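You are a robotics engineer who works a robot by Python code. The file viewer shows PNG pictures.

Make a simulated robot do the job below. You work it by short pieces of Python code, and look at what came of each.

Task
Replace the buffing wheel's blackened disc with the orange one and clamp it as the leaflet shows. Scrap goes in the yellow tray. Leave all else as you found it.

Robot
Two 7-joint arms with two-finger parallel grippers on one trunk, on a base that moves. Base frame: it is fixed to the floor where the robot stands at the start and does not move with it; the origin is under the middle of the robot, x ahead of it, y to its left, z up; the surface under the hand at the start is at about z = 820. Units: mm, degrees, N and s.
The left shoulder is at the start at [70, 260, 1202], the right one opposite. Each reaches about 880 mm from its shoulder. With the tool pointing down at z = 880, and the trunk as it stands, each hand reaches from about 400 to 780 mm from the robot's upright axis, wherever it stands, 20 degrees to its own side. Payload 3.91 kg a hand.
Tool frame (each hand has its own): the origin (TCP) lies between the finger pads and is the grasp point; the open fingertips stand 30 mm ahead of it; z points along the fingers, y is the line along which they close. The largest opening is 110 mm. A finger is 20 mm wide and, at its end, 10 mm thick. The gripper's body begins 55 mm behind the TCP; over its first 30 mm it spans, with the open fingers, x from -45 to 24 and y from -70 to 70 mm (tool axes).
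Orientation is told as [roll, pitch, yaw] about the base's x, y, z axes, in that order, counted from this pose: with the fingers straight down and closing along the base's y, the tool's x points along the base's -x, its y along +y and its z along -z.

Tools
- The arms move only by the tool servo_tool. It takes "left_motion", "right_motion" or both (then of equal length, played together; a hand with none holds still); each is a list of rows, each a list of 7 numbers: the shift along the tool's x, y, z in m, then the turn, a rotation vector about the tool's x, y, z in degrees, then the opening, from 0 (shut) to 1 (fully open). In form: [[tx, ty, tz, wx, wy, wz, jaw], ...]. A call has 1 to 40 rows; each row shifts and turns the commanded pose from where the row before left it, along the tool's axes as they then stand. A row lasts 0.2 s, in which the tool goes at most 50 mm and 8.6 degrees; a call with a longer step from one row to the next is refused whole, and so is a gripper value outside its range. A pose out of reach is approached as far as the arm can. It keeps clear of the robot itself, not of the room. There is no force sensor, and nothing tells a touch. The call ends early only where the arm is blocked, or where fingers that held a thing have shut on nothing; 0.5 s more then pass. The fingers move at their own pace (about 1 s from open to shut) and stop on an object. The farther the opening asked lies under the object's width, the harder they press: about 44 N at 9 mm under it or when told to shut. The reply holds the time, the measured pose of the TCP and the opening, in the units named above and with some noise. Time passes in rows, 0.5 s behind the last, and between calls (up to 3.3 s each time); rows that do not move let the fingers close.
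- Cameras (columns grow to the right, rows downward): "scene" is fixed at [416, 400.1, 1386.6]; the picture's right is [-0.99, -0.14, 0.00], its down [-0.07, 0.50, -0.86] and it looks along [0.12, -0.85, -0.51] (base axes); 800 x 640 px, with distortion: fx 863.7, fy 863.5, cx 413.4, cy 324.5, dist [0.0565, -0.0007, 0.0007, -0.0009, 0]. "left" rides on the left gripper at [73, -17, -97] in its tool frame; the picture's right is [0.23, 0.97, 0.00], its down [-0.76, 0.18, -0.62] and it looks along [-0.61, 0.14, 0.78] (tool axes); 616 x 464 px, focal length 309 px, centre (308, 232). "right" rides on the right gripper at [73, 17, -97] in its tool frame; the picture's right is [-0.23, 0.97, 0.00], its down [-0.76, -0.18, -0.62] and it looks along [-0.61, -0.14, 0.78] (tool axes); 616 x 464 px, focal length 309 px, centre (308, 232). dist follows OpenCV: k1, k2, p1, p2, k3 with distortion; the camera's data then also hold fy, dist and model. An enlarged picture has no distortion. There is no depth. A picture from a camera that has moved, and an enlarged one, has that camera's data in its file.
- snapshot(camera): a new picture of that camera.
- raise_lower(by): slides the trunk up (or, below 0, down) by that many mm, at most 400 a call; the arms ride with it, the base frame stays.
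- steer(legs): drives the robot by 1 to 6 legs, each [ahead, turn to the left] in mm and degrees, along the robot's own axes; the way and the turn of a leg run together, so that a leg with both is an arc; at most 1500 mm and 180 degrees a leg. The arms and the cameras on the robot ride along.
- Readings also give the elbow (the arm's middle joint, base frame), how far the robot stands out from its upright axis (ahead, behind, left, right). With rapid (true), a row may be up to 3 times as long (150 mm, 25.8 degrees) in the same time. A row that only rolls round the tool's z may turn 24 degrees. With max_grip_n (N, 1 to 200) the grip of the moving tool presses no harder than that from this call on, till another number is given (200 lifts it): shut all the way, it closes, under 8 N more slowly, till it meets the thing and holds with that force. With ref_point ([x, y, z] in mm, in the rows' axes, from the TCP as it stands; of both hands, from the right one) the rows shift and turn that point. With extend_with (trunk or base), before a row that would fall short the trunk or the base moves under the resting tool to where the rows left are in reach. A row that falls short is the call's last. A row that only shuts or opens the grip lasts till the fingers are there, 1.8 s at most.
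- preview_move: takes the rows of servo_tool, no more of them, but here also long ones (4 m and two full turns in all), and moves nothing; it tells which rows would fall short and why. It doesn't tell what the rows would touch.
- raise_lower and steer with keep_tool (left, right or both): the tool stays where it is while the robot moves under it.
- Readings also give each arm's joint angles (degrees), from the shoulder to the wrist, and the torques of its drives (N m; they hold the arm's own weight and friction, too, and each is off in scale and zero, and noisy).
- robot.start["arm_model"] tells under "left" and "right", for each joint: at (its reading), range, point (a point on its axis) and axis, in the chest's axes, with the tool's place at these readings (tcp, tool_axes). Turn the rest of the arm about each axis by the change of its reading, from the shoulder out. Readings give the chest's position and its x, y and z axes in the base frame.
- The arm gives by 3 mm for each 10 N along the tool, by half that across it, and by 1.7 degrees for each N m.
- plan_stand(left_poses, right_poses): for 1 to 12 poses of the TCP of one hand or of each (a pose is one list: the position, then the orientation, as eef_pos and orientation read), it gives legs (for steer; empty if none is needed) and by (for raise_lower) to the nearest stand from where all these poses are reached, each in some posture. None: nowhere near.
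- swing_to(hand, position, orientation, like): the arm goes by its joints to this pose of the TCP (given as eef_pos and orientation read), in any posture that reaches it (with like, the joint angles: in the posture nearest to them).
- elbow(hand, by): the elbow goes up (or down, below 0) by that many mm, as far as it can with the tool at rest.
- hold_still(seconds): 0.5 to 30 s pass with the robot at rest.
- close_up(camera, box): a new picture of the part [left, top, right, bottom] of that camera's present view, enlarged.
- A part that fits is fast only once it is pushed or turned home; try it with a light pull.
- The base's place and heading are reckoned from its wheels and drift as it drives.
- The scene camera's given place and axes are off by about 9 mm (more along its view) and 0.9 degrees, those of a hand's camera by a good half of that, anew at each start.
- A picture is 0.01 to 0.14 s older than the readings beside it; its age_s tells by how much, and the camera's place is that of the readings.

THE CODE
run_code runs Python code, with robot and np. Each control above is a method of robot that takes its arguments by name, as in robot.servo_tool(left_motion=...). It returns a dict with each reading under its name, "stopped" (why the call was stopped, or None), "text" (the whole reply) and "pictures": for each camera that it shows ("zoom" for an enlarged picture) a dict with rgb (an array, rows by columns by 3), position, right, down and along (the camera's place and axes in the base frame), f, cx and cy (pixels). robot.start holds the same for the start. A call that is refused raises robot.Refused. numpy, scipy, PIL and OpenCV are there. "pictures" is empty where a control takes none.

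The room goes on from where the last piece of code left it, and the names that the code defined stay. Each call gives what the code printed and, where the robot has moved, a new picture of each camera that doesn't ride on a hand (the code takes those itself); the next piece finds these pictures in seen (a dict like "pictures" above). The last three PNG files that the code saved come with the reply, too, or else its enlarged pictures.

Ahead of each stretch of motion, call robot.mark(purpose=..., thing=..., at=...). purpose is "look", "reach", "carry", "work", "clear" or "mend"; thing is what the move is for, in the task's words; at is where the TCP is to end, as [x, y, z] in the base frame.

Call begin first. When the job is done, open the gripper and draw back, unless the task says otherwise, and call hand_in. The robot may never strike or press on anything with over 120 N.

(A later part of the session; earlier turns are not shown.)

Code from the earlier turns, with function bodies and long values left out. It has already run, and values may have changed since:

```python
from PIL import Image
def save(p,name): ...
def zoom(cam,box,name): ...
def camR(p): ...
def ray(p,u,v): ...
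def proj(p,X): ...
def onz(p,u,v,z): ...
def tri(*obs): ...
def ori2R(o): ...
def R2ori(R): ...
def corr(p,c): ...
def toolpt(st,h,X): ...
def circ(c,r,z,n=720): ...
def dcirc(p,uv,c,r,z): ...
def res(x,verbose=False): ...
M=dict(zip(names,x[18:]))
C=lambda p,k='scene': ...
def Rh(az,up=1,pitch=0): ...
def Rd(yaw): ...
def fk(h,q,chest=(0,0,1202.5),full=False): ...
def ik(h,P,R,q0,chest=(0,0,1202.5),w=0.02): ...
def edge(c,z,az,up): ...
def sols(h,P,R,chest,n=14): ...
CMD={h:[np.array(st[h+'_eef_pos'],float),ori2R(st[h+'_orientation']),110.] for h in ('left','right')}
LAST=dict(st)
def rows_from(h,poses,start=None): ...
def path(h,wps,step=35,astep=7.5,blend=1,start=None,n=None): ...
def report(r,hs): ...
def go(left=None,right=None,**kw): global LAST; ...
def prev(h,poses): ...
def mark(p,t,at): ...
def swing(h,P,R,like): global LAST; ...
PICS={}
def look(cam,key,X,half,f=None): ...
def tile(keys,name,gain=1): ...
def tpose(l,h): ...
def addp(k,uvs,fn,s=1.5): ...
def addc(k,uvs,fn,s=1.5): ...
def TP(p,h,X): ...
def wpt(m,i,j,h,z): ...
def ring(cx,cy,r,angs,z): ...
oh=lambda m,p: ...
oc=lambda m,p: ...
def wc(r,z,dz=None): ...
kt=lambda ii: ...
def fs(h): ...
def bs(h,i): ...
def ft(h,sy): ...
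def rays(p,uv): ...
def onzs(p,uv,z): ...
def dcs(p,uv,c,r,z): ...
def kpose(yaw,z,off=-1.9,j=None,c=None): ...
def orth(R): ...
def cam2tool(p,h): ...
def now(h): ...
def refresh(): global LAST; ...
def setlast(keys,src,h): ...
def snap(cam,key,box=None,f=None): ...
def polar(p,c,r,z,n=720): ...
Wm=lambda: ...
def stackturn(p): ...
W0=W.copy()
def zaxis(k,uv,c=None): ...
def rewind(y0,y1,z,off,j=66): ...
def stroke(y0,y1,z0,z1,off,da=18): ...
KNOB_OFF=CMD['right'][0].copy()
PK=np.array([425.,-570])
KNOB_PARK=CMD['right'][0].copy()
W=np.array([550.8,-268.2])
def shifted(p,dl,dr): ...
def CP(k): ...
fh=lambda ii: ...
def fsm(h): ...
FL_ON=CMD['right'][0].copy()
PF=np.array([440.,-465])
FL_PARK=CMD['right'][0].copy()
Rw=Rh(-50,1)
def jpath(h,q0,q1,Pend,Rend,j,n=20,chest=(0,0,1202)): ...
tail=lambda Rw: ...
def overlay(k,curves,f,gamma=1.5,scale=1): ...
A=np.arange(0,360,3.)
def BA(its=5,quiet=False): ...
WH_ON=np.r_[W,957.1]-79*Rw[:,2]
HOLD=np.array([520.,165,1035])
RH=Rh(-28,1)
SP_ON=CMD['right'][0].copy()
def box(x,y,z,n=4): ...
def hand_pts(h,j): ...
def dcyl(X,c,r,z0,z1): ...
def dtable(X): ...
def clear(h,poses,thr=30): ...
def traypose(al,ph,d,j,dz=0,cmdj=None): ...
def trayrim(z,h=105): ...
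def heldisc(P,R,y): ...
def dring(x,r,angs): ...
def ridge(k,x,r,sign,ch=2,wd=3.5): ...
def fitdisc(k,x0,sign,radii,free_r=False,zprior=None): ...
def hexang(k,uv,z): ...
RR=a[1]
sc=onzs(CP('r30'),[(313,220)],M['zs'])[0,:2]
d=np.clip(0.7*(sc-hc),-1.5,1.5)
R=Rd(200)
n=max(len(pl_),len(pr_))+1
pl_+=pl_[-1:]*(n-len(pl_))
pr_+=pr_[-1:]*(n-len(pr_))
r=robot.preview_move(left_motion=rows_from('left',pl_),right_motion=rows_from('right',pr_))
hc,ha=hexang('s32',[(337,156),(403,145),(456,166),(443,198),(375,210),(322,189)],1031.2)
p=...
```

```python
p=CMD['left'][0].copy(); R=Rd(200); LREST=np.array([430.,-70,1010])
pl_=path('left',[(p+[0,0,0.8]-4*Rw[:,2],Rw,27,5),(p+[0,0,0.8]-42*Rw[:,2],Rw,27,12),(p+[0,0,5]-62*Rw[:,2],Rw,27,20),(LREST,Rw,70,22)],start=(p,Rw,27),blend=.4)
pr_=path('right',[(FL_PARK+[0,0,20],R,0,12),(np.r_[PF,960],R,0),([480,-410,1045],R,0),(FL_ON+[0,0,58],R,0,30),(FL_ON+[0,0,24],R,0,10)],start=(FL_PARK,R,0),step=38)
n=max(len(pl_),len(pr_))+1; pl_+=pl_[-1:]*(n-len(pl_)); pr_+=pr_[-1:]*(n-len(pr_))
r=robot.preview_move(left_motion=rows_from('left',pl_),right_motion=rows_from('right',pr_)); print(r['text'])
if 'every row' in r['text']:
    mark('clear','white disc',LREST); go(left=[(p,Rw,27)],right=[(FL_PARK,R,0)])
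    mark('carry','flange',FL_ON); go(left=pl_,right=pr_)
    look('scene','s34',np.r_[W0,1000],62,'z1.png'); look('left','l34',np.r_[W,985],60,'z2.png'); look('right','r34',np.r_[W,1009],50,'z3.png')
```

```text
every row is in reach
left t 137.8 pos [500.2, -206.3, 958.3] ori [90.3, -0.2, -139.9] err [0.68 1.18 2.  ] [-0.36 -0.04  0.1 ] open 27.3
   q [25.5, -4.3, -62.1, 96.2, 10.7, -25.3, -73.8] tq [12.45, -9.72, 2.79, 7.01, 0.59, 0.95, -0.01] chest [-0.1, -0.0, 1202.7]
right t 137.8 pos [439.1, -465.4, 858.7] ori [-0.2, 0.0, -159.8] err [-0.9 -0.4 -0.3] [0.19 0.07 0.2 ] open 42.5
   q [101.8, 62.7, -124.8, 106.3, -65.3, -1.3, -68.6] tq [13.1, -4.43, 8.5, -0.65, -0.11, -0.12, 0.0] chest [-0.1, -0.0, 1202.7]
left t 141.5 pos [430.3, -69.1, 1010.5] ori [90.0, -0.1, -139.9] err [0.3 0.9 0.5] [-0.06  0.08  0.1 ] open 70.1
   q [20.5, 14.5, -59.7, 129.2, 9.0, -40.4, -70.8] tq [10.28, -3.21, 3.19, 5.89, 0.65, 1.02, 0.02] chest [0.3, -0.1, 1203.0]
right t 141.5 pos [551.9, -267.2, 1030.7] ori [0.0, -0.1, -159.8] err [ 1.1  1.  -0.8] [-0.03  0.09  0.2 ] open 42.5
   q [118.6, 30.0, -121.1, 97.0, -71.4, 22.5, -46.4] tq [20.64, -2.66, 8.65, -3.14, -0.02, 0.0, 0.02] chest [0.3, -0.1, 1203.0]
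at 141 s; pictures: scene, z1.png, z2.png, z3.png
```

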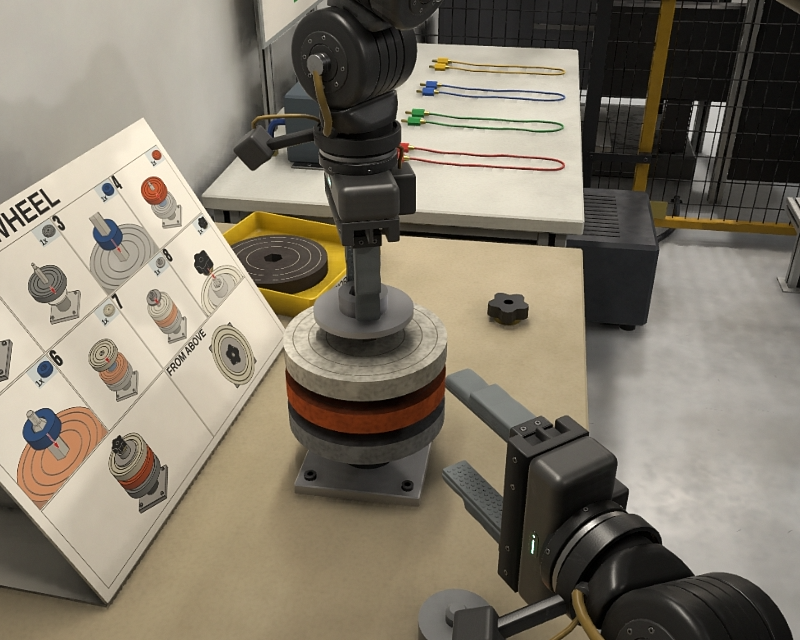

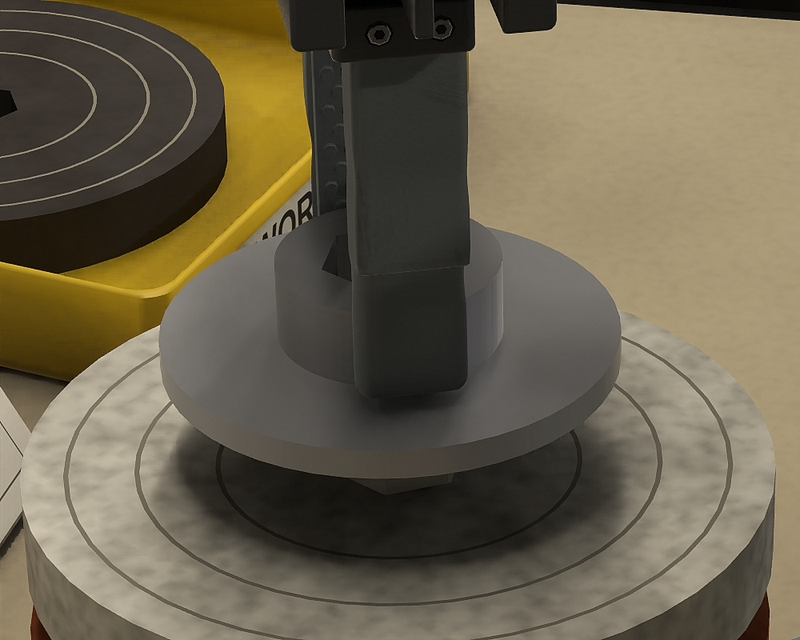

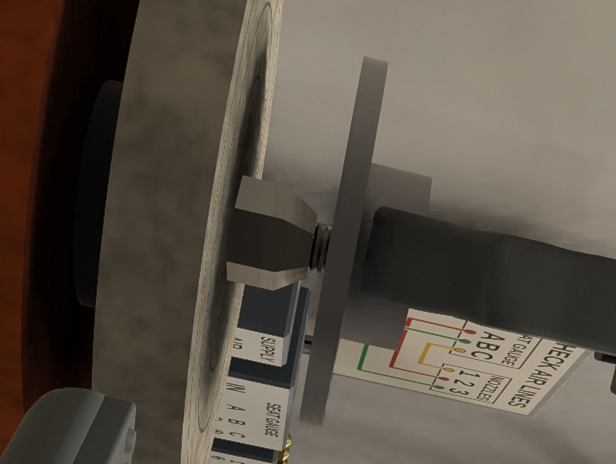

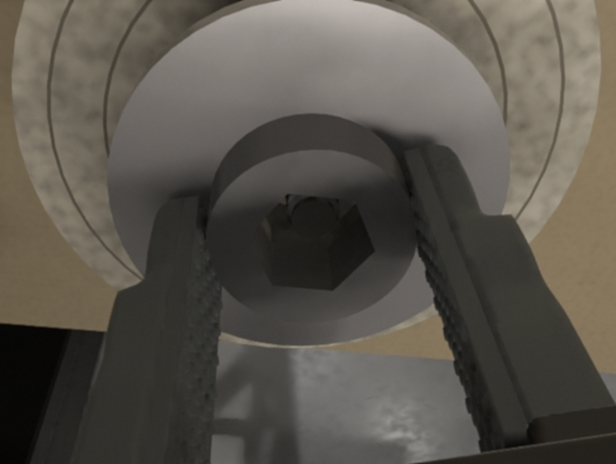

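```python
p=FL_ON+[-0.6,-0.3,-1.2]
pp=path('right',[(p+[0,0,19],R,0,6),(p,R,0,4.5)],blend=.5)
mark('carry','flange',p); go(right=pp)
look('scene','s35',np.r_[W0,1000],62,'z1.png'); look('left','l35',np.r_[W,985],60,'z2.png')
overlay('s35',[ring(*Wm(),45,A,M['zf']),ring(*Wm(),75,A,M['zw'])],'z1.png',1)
```

```text
right t 142.9 pos [551.3, -268.5, 1007.0] ori [0.1, -0.1, -159.8] err [1.1 0.  0.7] [-0.13  0.06  0.2 ] open 42.5
   q [116.4, 30.1, -122.5, 97.8, -68.9, 20.0, -45.4] tq [18.48, -3.43, 9.11, -2.46, 0.45, 0.27, 0.04] chest [0.7, -0.4, 1201.0]
at 143 s; pictures: scene, z2.png, z1.png
```

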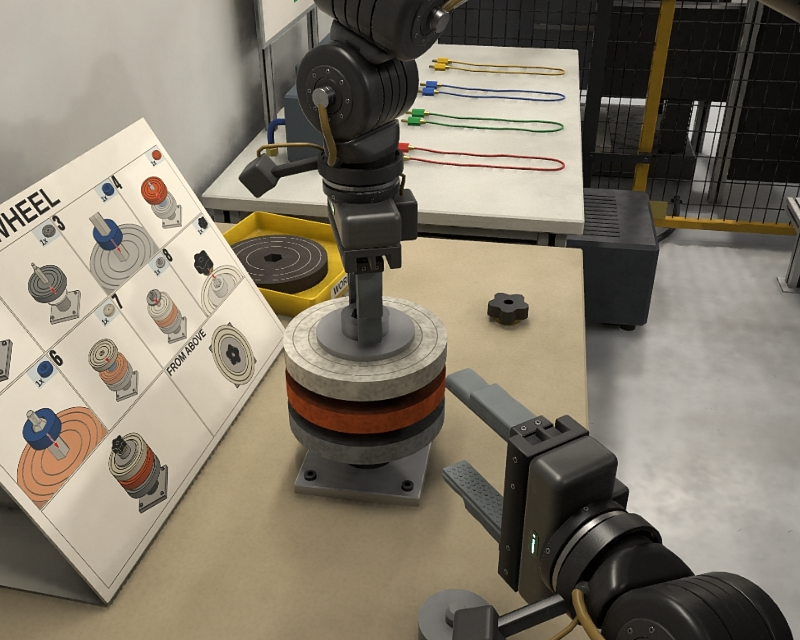

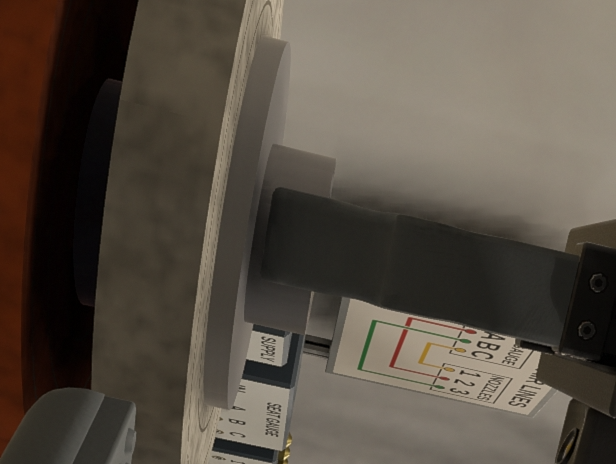

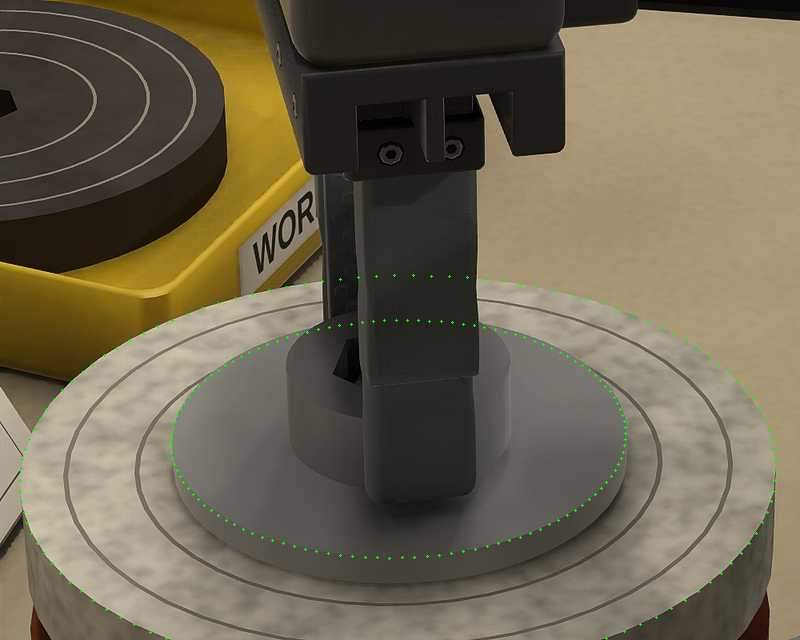

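```python
p=CMD['right'][0].copy(); R=Rd(200); Rk=Rd(250); R3=Rd(323)
p1=[(p,R,66)]+path('right',[(p+[0,0,48],R,66,22)],start=(p,R,66))
p2=path('right',[([535,-295,1065],Rd(203),66),([470,-440,1020],Rd(225),68),(KNOB_PARK+[0,0,48],Rk,68),(KNOB_PARK+[0,0,12],Rk,68,20),(KNOB_PARK,Rk,68,6)],start=p1[-1],step=42)
p3=[(KNOB_PARK,Rk,0)]+path('right',[(KNOB_PARK+[0,0,45],Rk,0,20),([470,-440,1025],Rd(275),0),(KNOB_OFF+[0,0,42],Rd(316),0),(KNOB_OFF+[0,0,20],R3,0,16),(KNOB_OFF+[0,0,8],R3,0,6)],start=(KNOB_PARK,Rk,0),step=42)
r=prev('right',p1+p2+p3)
if 'every row' in r['text']:
    mark('reach','clamping knob',KNOB_PARK); go(right=p1+p2+p2[-1:])
    look('right','r36',np.r_[PK,835],45)
    if not LAST['stopped'] and np.linalg.norm(np.array(LAST['right_eef_pos'])-KNOB_PARK)<4.5:
        mark('carry','clamping knob',KNOB_OFF); go(right=p3+p3[-1:])
        look('scene','s37',np.r_[W0,1010],50,'z1.png'); look('left','l37',np.r_[W,1005],35,'z2.png'); look('right','r37',np.r_[W,1010],50,'z3.png')
```

```text
every row is in reach
right t 147.4 pos [425.1, -570.0, 854.8] ori [0.0, -0.1, -109.9] err [0.1 0.  0.3] [-0.09  0.03  0.1 ] open 68.8
   q [102.6, 71.7, -125.4, 93.7, -66.4, 2.4, -138.8] tq [11.34, -3.91, 8.35, -1.69, 0.11, 0.1, -0.07] chest [-0.2, -0.3, 1201.0]
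right t 151.7 pos [549.4, -267.0, 1043.4] ori [-0.2, 0.1, -36.8] err [-1.22  3.04  0.3 ] [-0.1  0.2  0.2] open 48.9
   q [121.6, 29.2, -124.1, 97.2, -69.4, 25.0, -168.9] tq [18.66, -2.39, 7.51, -4.0, -0.03, 0.03, -0.06] chest [0.1, 0.0, 1202.4]
at 152 s; pictures: scene, z1.png, z2.png, z3.png
```

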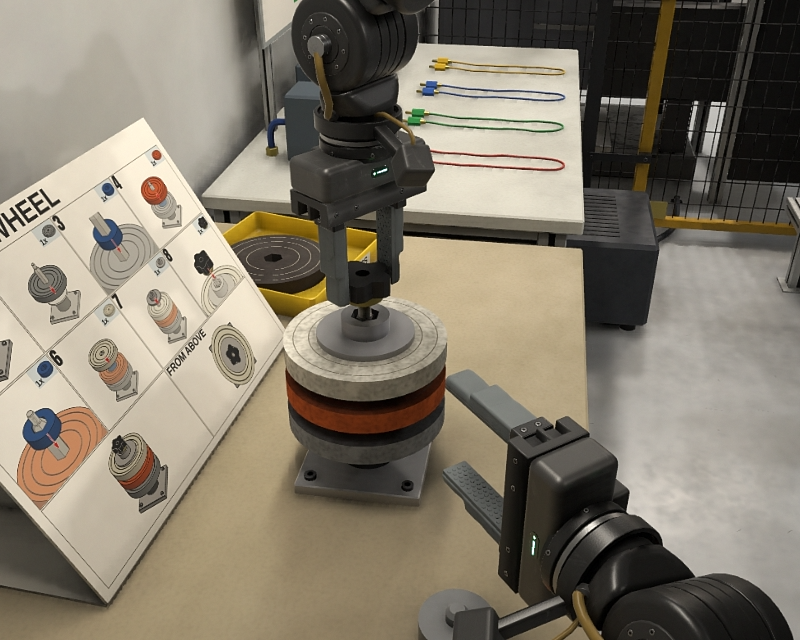

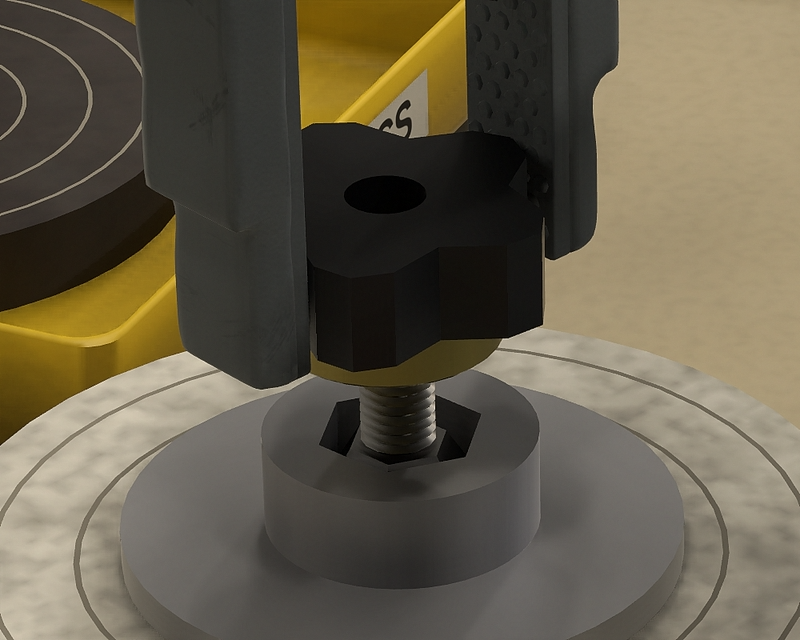

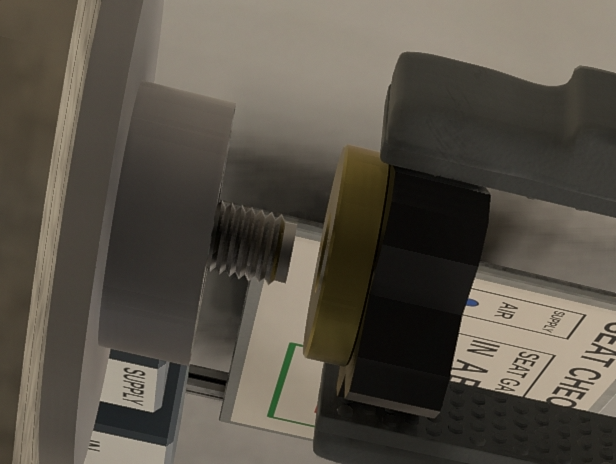

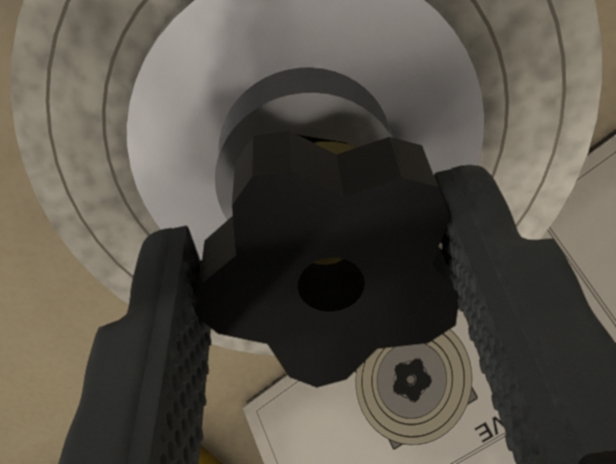

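```python
M.update(kx=551.,ky=-267.,kz=1032.)
addp('s37',(385.5,194.5),lambda m,p:[m['kx'],m['ky'],m['kz']],1.5); addp('r37',(331,284),lambda m,p:[m['kx'],m['ky'],m['kz']],1.5); addp('l37',(324,259),lambda m,p:[m['kx'],m['ky'],m['kz']-24],1.5)
addp('l37',(291,253),lambda m,p:[m['wx'],m['wy'],m['zs']],1.5); addc('r37',[(127,135),(484,115)],wc('fr','zf'),1.5); addc('r37',[(305,92)],wc('hubr','zh'),1.5)
BA(quiet=True); dk=Wm()-[M['kx'],M['ky']]; print(dk,M['kz'],M['zk'],M['zs'],now('right')[0]-CMD['right'][0])
```

```text
[('zl3', [-0.6, 2.7]), ('l37', [0.2, -2.5])]
[-0.11 -3.16] 1033.1669337333794 1013.5329193119845 1003.6407249731077 [0.48 4.03 0.86]
at 152 s; pictures: none, as the robot has not moved
```

```python
p=CMD['right'][0]+np.r_[dk,-4.0]
mark('carry','clamping knob',p); pp=path('right',[(p,R3,0,2.6)]); go(right=pp); print(now('right')[0]-CMD['right'][0])
look('scene','s38',np.r_[W0,1010],50,'z1.png'); look('left','l38',np.r_[W,1005],35,'z2.png'); look('right','r38',np.r_[W,1010],50,'z3.png')
```

```text
right t 152.5 pos [549.3, -272.1, 1039.4] ori [-0.2, 0.2, -36.8] err [-1.21  1.09  0.3 ] [-0.04  0.28  0.2 ] open 48.9
   q [121.2, 29.7, -124.3, 97.5, -69.1, 24.4, -169.0] tq [18.71, -2.23, 8.07, -4.0, 0.02, 0.01, 0.03] chest [0.0, -0.4, 1202.4]
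[0.34 2.56 0.89]
at 152 s; pictures: scene, z1.png, z2.png, z3.png
```

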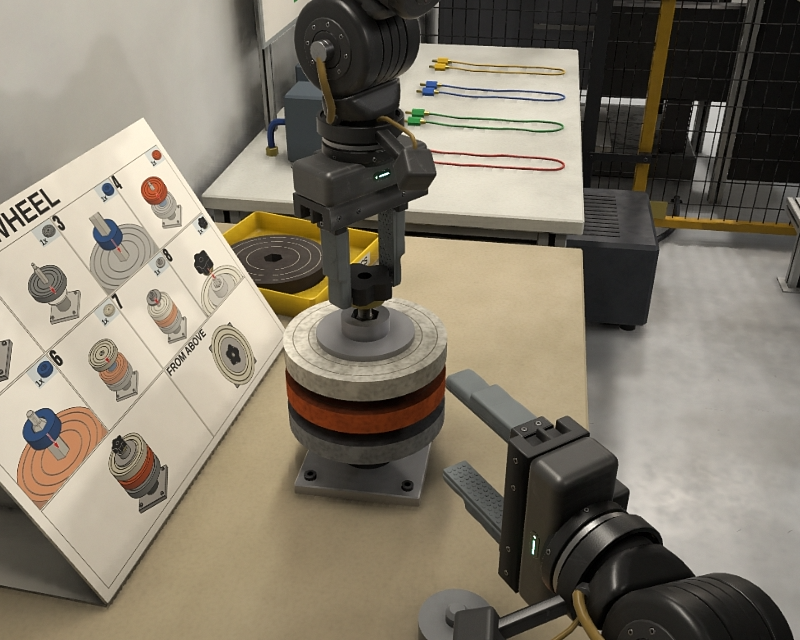

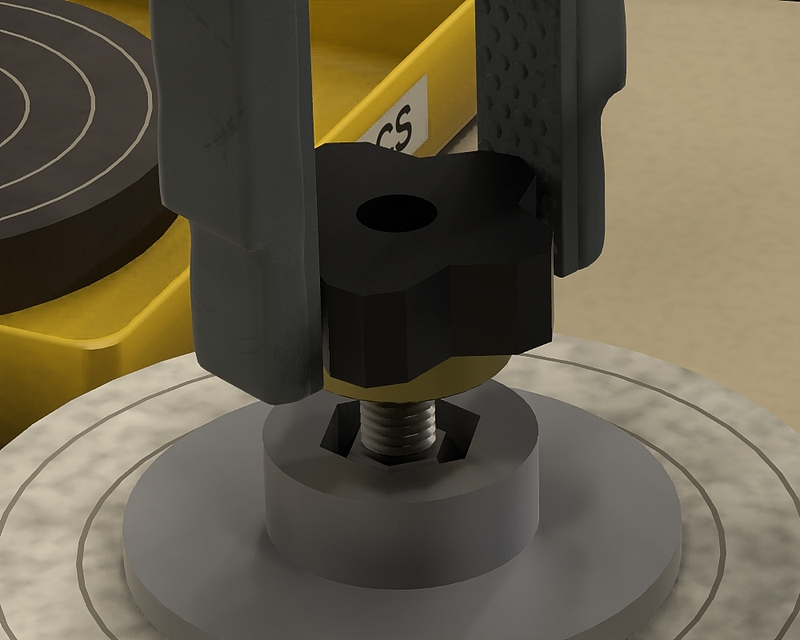

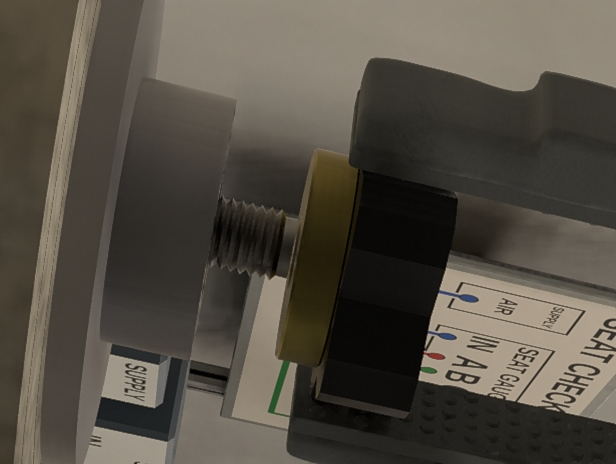

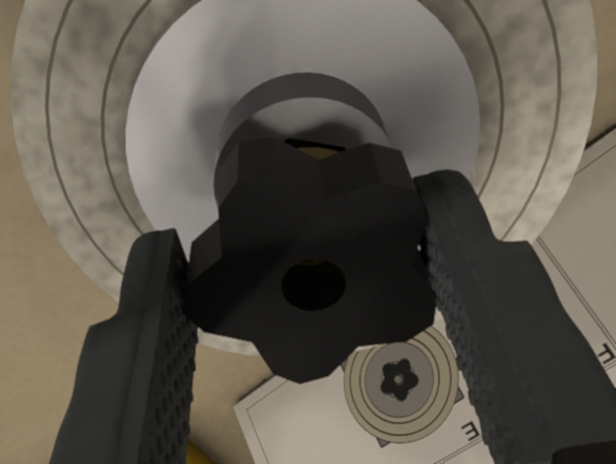

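```python
print(now('right')[0]-CMD['right'][0])
look('scene','s39',np.r_[W0,1010],50,'z1.png'); look('left','l39',np.r_[W,1005],25,'z2.png'); look('right','r39',np.r_[W,1010],50)
overlay('r39',[ring(*Wm(),45,A,M['zf']),ring(*Wm(),6.3,A[::6],1029.2)],'z3.png',2,1)
```

```text
[0.34 2.56 0.89]
at 152 s; pictures: z1.png, z2.png, z3.png
```

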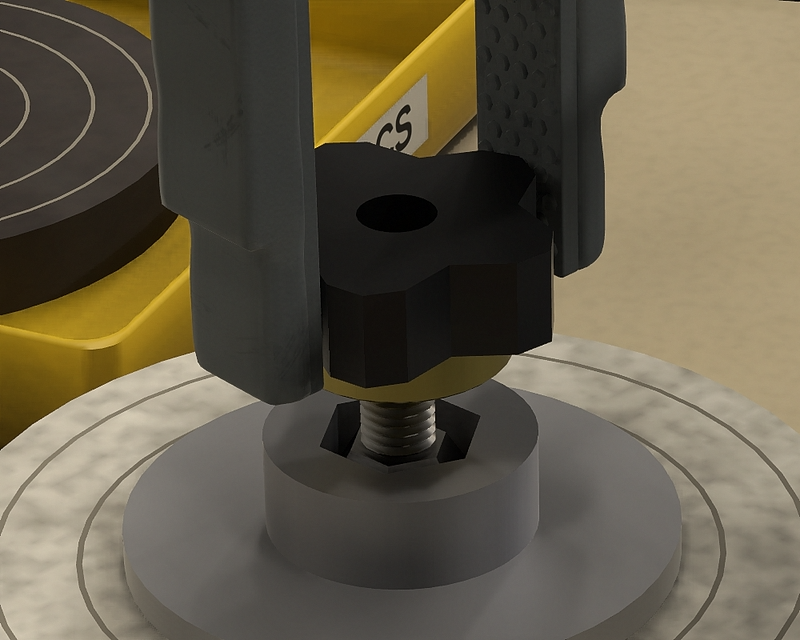

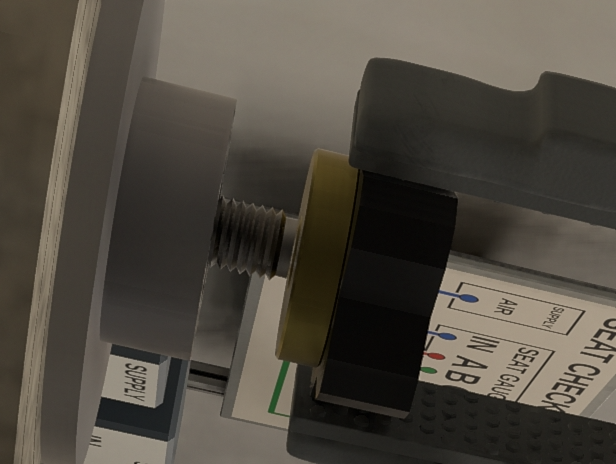

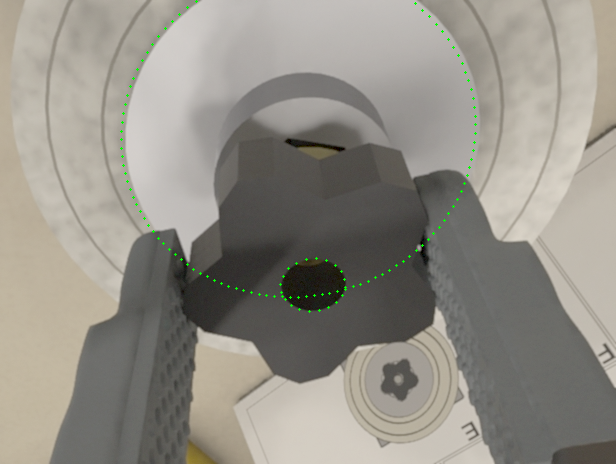

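```python
M.update(k2x=550.,k2y=-269.,k2z=1029.)
addp('s39',(397,213.5),lambda m,p:[m['k2x'],m['k2y'],m['k2z']],1.5); addp('r39',(313.5,284.5),lambda m,p:[m['k2x'],m['k2y'],m['k2z']],1.5); addp('l39',(295.5,253),lambda m,p:[m['k2x'],m['k2y'],m['k2z']-24],1.5)
addp('l39',(293,246),lambda m,p:[m['wx'],m['wy'],m['zs']],1.5); addc('r39',[(125,140),(480,118)],wc('fr','zf'),1.5); addc('r39',[(305,97)],wc('hubr','zh'),1.5)
BA(quiet=True); dk=Wm()-[M['k2x'],M['k2y']]; print(dk,M['k2z'],M['zk'],M['zs'])
p0=CMD['right'][0].copy(); ZK0=p0[2]-(M['k2z']-M['zk'])   # commanded TCP height with the knob home
p=p0+np.r_[np.clip(dk,-2,2),0]; WK=(p+1.8*R3[:,1])[:2]; print(WK,ZK0)
pp=[(p,R3,0)]+[(np.r_[p[:2],z],R3,0) for z in np.linspace(p[2],ZK0+6.5,6)[1:]]
mark('work','clamping knob',pp[-1][0]); go(right=pp); print(now('right')[0]-CMD['right'][0])
look('scene','s40',np.r_[W0,1010],50,'z1.png'); look('left','l40',np.r_[W,1005],25,'z2.png')
```

```text
[('zl3', [-0.7, 2.8]), ('l37', [0.2, -2.5])]
[0.51 0.91] 1028.1735901672478 1013.3706452818828 1003.4741249187679
[ 552.1  -270.84] 1024.297055114635
right t 153.9 pos [549.5, -271.3, 1033.1] ori [-0.2, 0.2, -36.8] err [-1.52  0.98  2.3 ] [-0.04  0.28  0.2 ] open 48.9
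   q [120.3, 29.6, -124.4, 97.4, -68.6, 23.6, -168.9] tq [18.6, -2.11, 8.34, -4.21, -0.03, -0.33, 0.07] chest [-0.4, 0.1, 1202.4]
[-0.17  2.38  0.18]
at 154 s; pictures: scene, z1.png, z2.png
```

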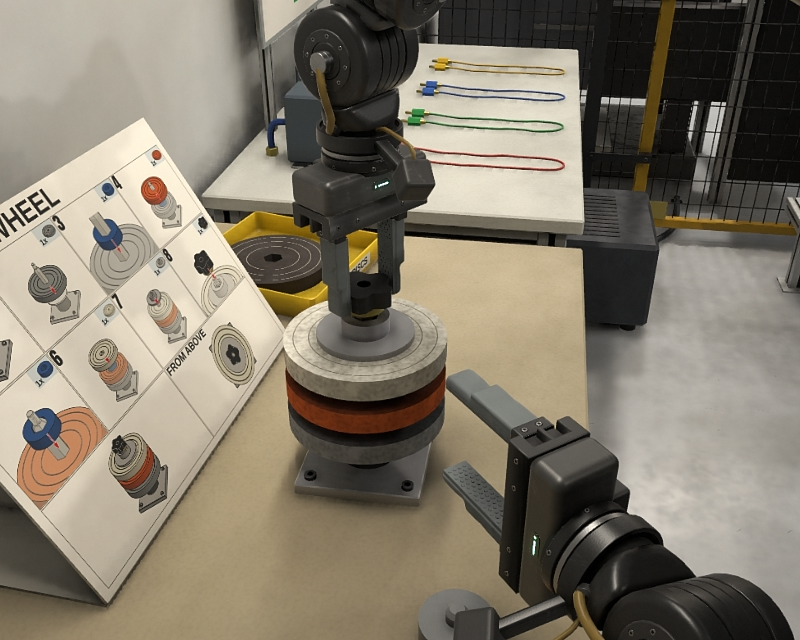

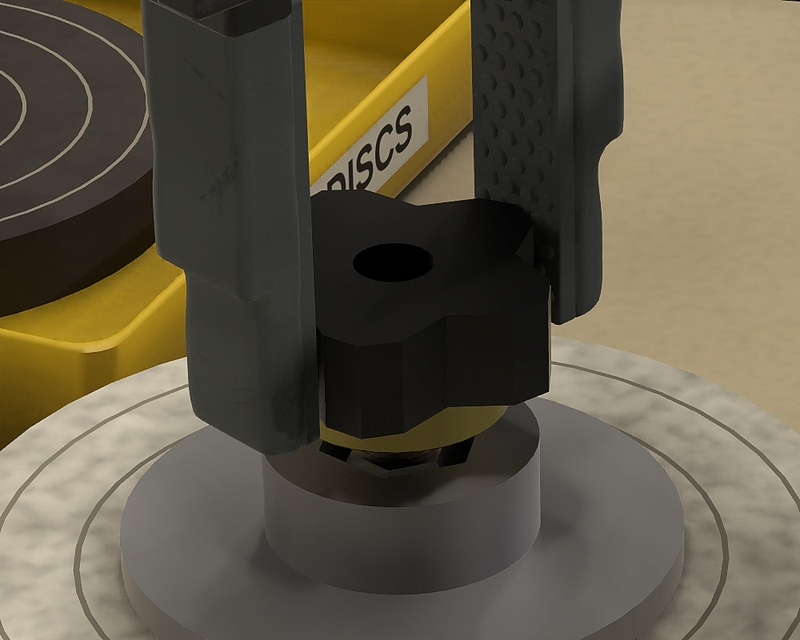

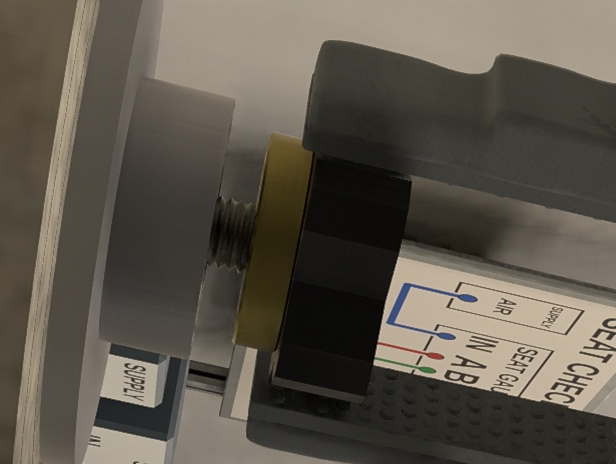

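```python
P_,R_=tpose(CP('r39')['last'],'right'); ko=R_.T@(np.array([M['k2x'],M['k2y'],M['k2z']])-P_); print(ko, zaxis('s40',(393.5,262)))
ko[2]=0; ko=np.clip(ko,-2.3,2.3); p=CMD['right'][0].copy(); WK=(p+R3@ko)[:2]; print(WK)
pp=[(np.r_[WK,ZK0+5.3]-R3@ko,R3,0)]+[(np.r_[WK,ZK0+5.3-1.5*k/18]-Rd(323-18*k)@ko,Rd(323-18*k),0) for k in range(1,19)]
mark('work','clamping knob',pp[-1][0]); go(right=pp); print(now('right')[0]-CMD['right'][0])
look('scene','s41',np.r_[W0,1010],50,'z1.png'); look('left','l41',np.r_[W,1005],25,'z2.png')
```

```text
[ 1.21  1.72 11.38] [ 550.74 -268.48 1020.47]
[ 551.09 -270.17]
right t 158.2 pos [551.8, -271.9, 1030.5] ori [-0.2, 0.2, -1.2] err [-0.47  0.02  2.4 ] [-0.2  0.2 -0.2] open 48.9
   q [116.5, 31.0, -117.9, 96.2, -74.4, 21.0, 153.5] tq [16.19, -1.6, 7.35, -2.99, -0.29, -0.44, 0.05] chest [-1.0, 0.6, 1202.4]
[-0.73  2.72  1.9 ]
at 158 s; pictures: scene, z1.png, z2.png
```

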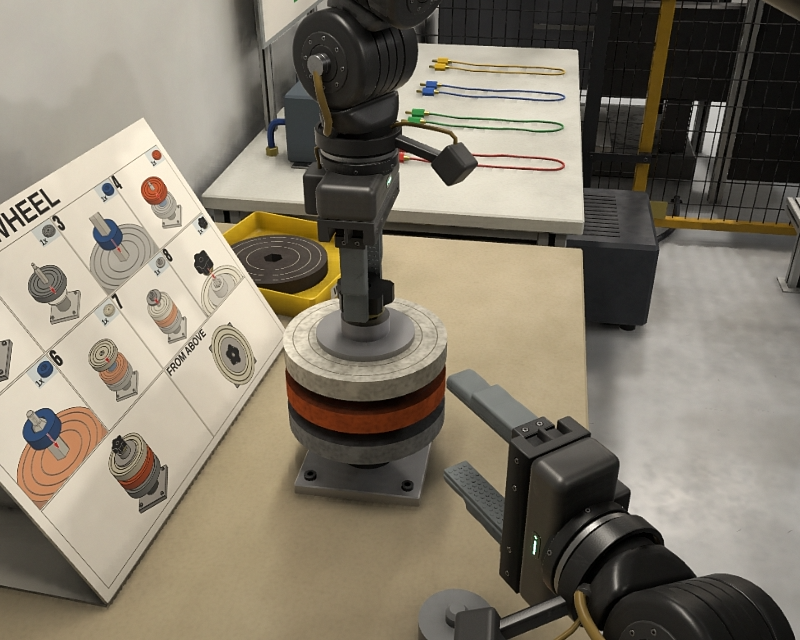

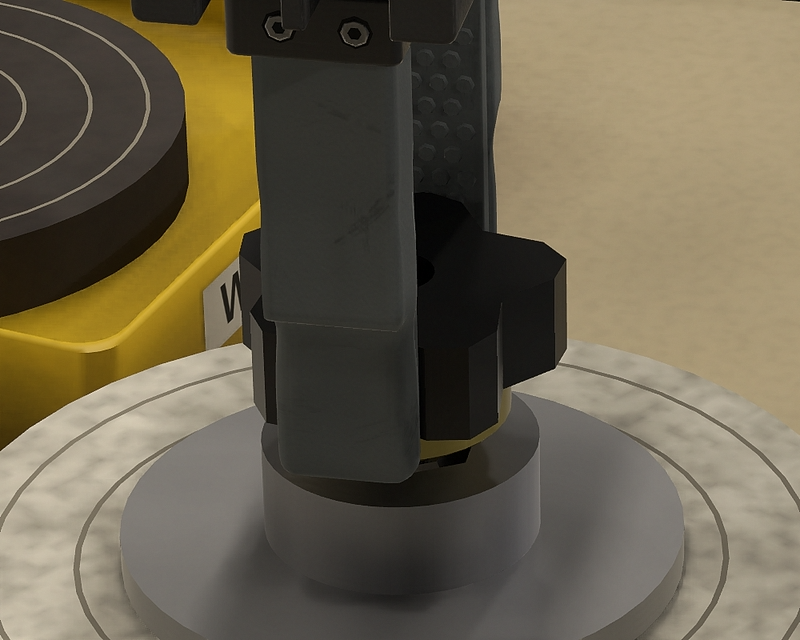

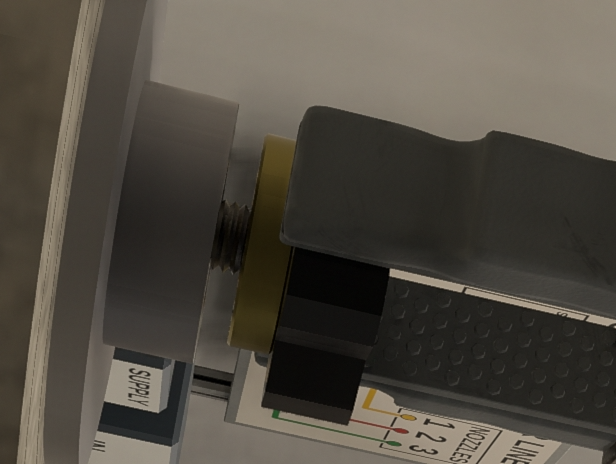

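```python
W=np.array([550.9,-269.5])
mark('work','clamping knob',kpose(-1,ZK0+2.4,-1.8)[0])
for gap,off in ((5.5,1.8),(3.9,-1.8)):
    r=go(right=rewind(-1,323,ZK0+0.5+gap,off)+stroke(323,-1,ZK0+0.5+gap,ZK0+0.5+gap-1.8,off)); print(now('right')[0]-CMD['right'][0])
    if r['stopped'] or abs(r['right_joint torques'][6])>0.4: break
look('scene','s42',np.r_[W0,1010],50,'z1.png'); look('left','l42',np.r_[W0,1005],25,'z2.png')
```

```text
right t 166.9 pos [550.0, -267.2, 1029.6] ori [0.0, -0.1, -0.9] err [-0.93  0.5   1.1 ] [-0.  -0.1  0.1] open 49.0
   q [117.5, 30.6, -119.5, 97.3, -72.4, 21.3, 154.8] tq [18.86, -3.53, 7.81, -3.32, -0.19, 0.17, -0.02] chest [0.6, 0.4, 1203.1]
[-1.28  1.1   0.81]
right t 175.3 pos [550.0, -271.3, 1028.7] ori [0.0, -0.1, -1.2] err [-0.87 -0.    1.8 ] [-0.  -0.1 -0.2] open 49.0
   q [117.3, 31.0, -119.5, 97.2, -72.6, 21.0, 154.7] tq [19.17, -4.91, 8.5, -2.11, 0.31, -0.41, 0.06] chest [0.3, 0.1, 1203.1]
[-1.78  2.09  0.75]
at 175 s; pictures: scene, z1.png, z2.png
```

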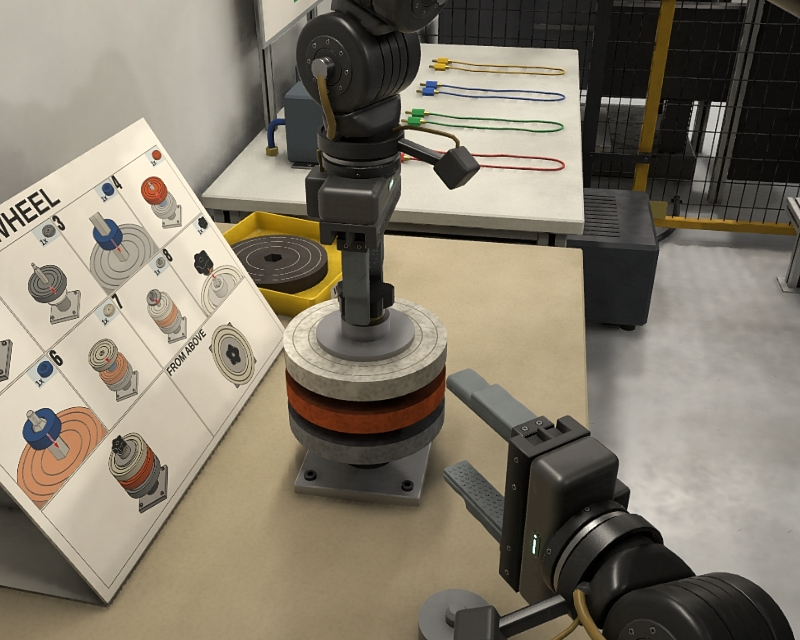

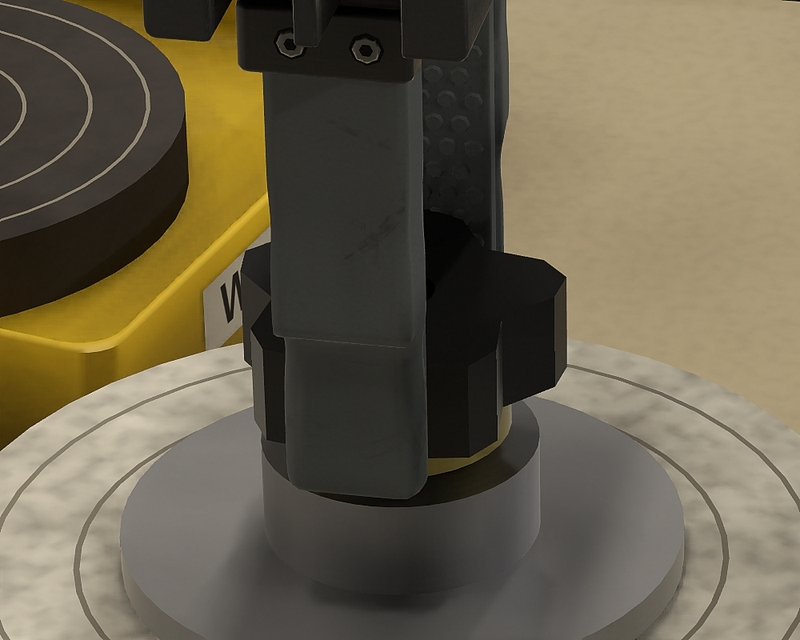

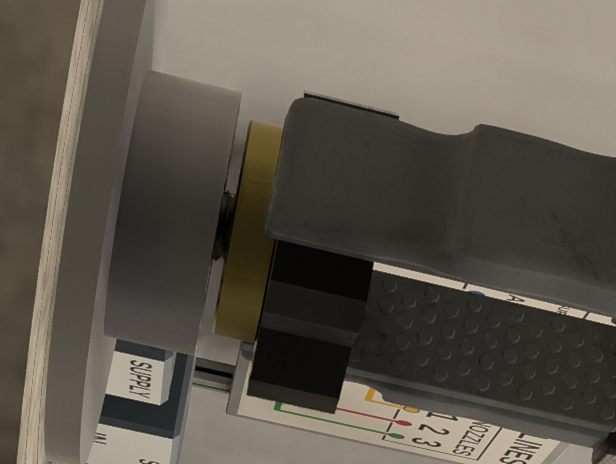

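```python
W=np.array([550.6,-269.4])
mark('work','clamping knob',kpose(-1,ZK0+1,1.8)[0])
r=go(right=rewind(-1,323,ZK0+2.6,1.8)+stroke(323,-1,ZK0+2.6,ZK0+0.9,1.8))
look('scene','s43',np.r_[W0,1010],50,'z1.png'); look('left','l43',np.r_[W0,1005],25,'z2.png')
if not r['stopped'] and abs(r['right_joint torques'][6])<0.4:
    go(right=rewind(-1,251,ZK0+1.2,-1.8))
    look('scene','s44',np.r_[W0,1010],50,'z1.png'); look('left','l44',np.r_[W0,1005],25,'z2.png'); look('right','r44',np.r_[W0,1005],45,'z3.png')
```

```text
right t 183.9 pos [551.1, -266.4, 1025.7] ori [-0.1, -0.2, -1.1] err [0.47 1.2  0.5 ] [-0.1 -0.2 -0.1] open 49.0
   q [116.1, 31.0, -117.5, 97.1, -74.0, 20.2, 154.6] tq [17.9, -2.01, 9.71, -1.94, 0.72, 0.38, -0.13] chest [0.8, 0.2, 1203.3]
right t 188.1 pos [549.1, -268.0, 1025.2] ori [0.1, 0.0, -108.8] err [ 0.2   0.81 -0.3 ] [-0.03 -0.09  0.2 ] open 49.0
   q [120.4, 29.2, -125.8, 98.6, -66.6, 22.9, -95.4] tq [18.72, -2.38, 7.57, -3.82, 0.02, -0.06, 0.01] chest [0.5, 0.7, 1203.4]
at 188 s; pictures: scene, z1.png, z2.png, z3.png
```

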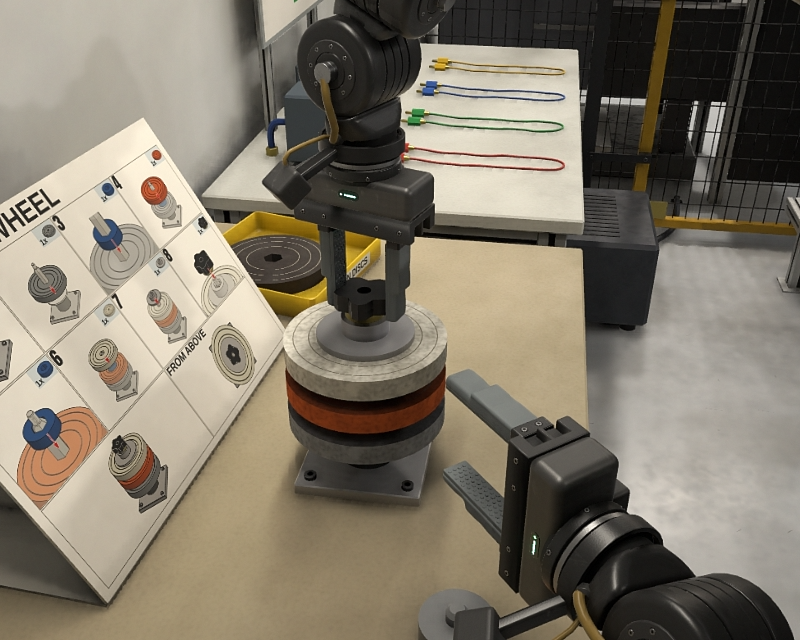

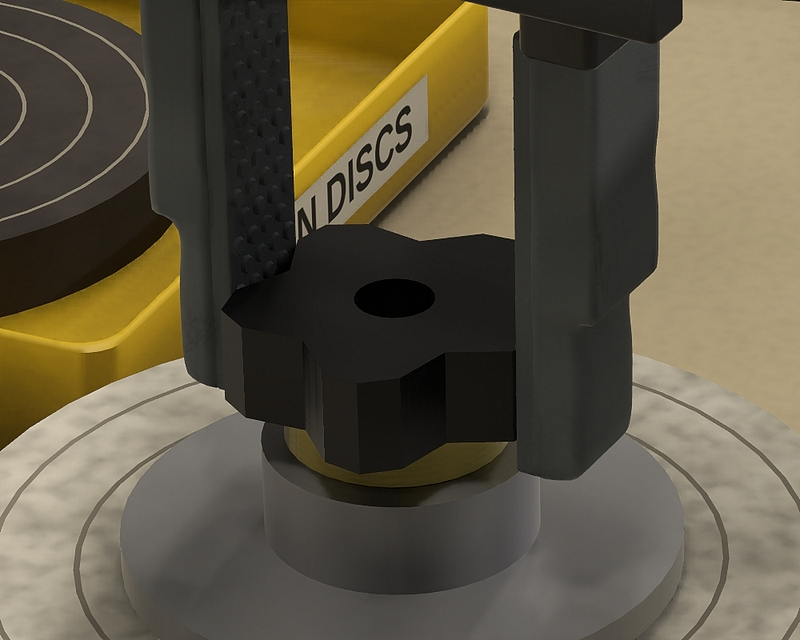

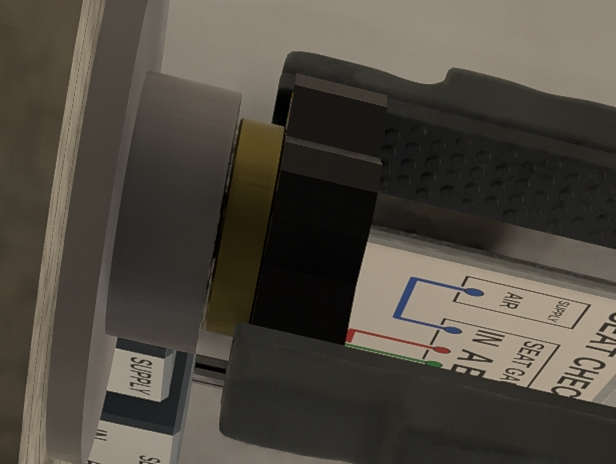

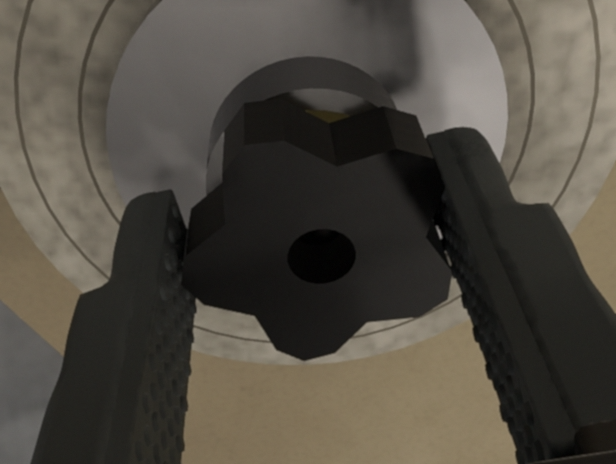

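```python
gap=zaxis('s44',(394.5,298))[2]-zaxis('z6',(395,179))[2]; print(gap,gap/1.75*360)
y=251-min(130,max(40,gap/1.75*360-12))
mark('work','clamping knob',kpose(y-20,ZK0+0.5,-1.8)[0])
r=go(right=stroke(251,y,ZK0+1.2,ZK0+0.5,-1.8,da=14))
for i in range(6):
    if r['stopped'] or abs(r['right_joint torques'][6])>0.35 or r['right_opening']>49.8: break
    r=go(right=stroke(y,y-10,ZK0+0.5,ZK0+0.5,-1.8,da=5)); y-=10
print(y)
look('scene','s45',np.r_[W0,1010],50,'z1.png'); look('left','l45',np.r_[W0,1005],25,'z2.png'); look('right','r45',np.r_[W0,1005],45,'z3.png')
```

```text
0.6292609800909759 129.44797304728647
right t 190.3 pos [553.1, -268.4, 1025.7] ori [0.1, 0.2, 133.7] err [ 1.2  -0.24  0.9 ] [-0.21 -0.07  0.15] open 49.0
   q [116.8, 30.5, -119.1, 96.8, -72.9, 20.8, 19.8] tq [18.52, -5.25, 8.47, -1.5, 0.09, 0.75, 0.07] chest [0.9, -1.6, 1201.9]
right t 191.1 pos [553.2, -268.6, 1025.6] ori [0.1, 0.1, 123.6] err [ 1.1  -0.19  0.8 ] [-0.14  0.03  0.05] open 49.0
   q [116.0, 30.8, -117.7, 96.4, -74.2, 20.3, 29.6] tq [18.38, -3.21, 9.48, -3.08, 0.52, 0.96, -0.03] chest [0.4, -1.4, 1201.9]
right t 191.9 pos [553.3, -268.9, 1025.6] ori [0.1, 0.2, 113.9] err [ 1.05 -0.22  0.8 ] [-0.22  0.01  0.35] open 49.0
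   q [117.9, 29.9, -121.2, 97.0, -71.1, 21.6, 40.1] tq [17.04, -3.28, 8.72, -2.49, 0.27, 1.15, -0.04] chest [0.8, -1.8, 1201.7]
right t 192.7 pos [551.9, -268.4, 1024.5] ori [0.0, 0.2, 104.1] err [-0.45  0.58 -0.3 ] [-0.19 -0.05  0.55] open 49.0
   q [117.1, 30.3, -119.8, 96.6, -72.4, 21.2, 49.3] tq [18.48, -4.22, 8.82, -3.29, 0.26, 0.23, 0.15] chest [0.4, -1.4, 1201.7]
right t 193.4 pos [551.9, -268.8, 1024.5] ori [0.0, 0.3, 94.2] err [-0.5   0.49 -0.3 ] [-0.3  -0.02  0.65] open 49.0
   q [116.3, 30.6, -118.4, 96.3, -73.7, 20.7, 58.8] tq [17.92, -4.34, 8.5, -2.32, 0.15, 0.24, 0.36] chest [0.4, -1.5, 1201.7]
93.55202695271353
at 193 s; pictures: scene, z1.png, z2.png, z3.png
```

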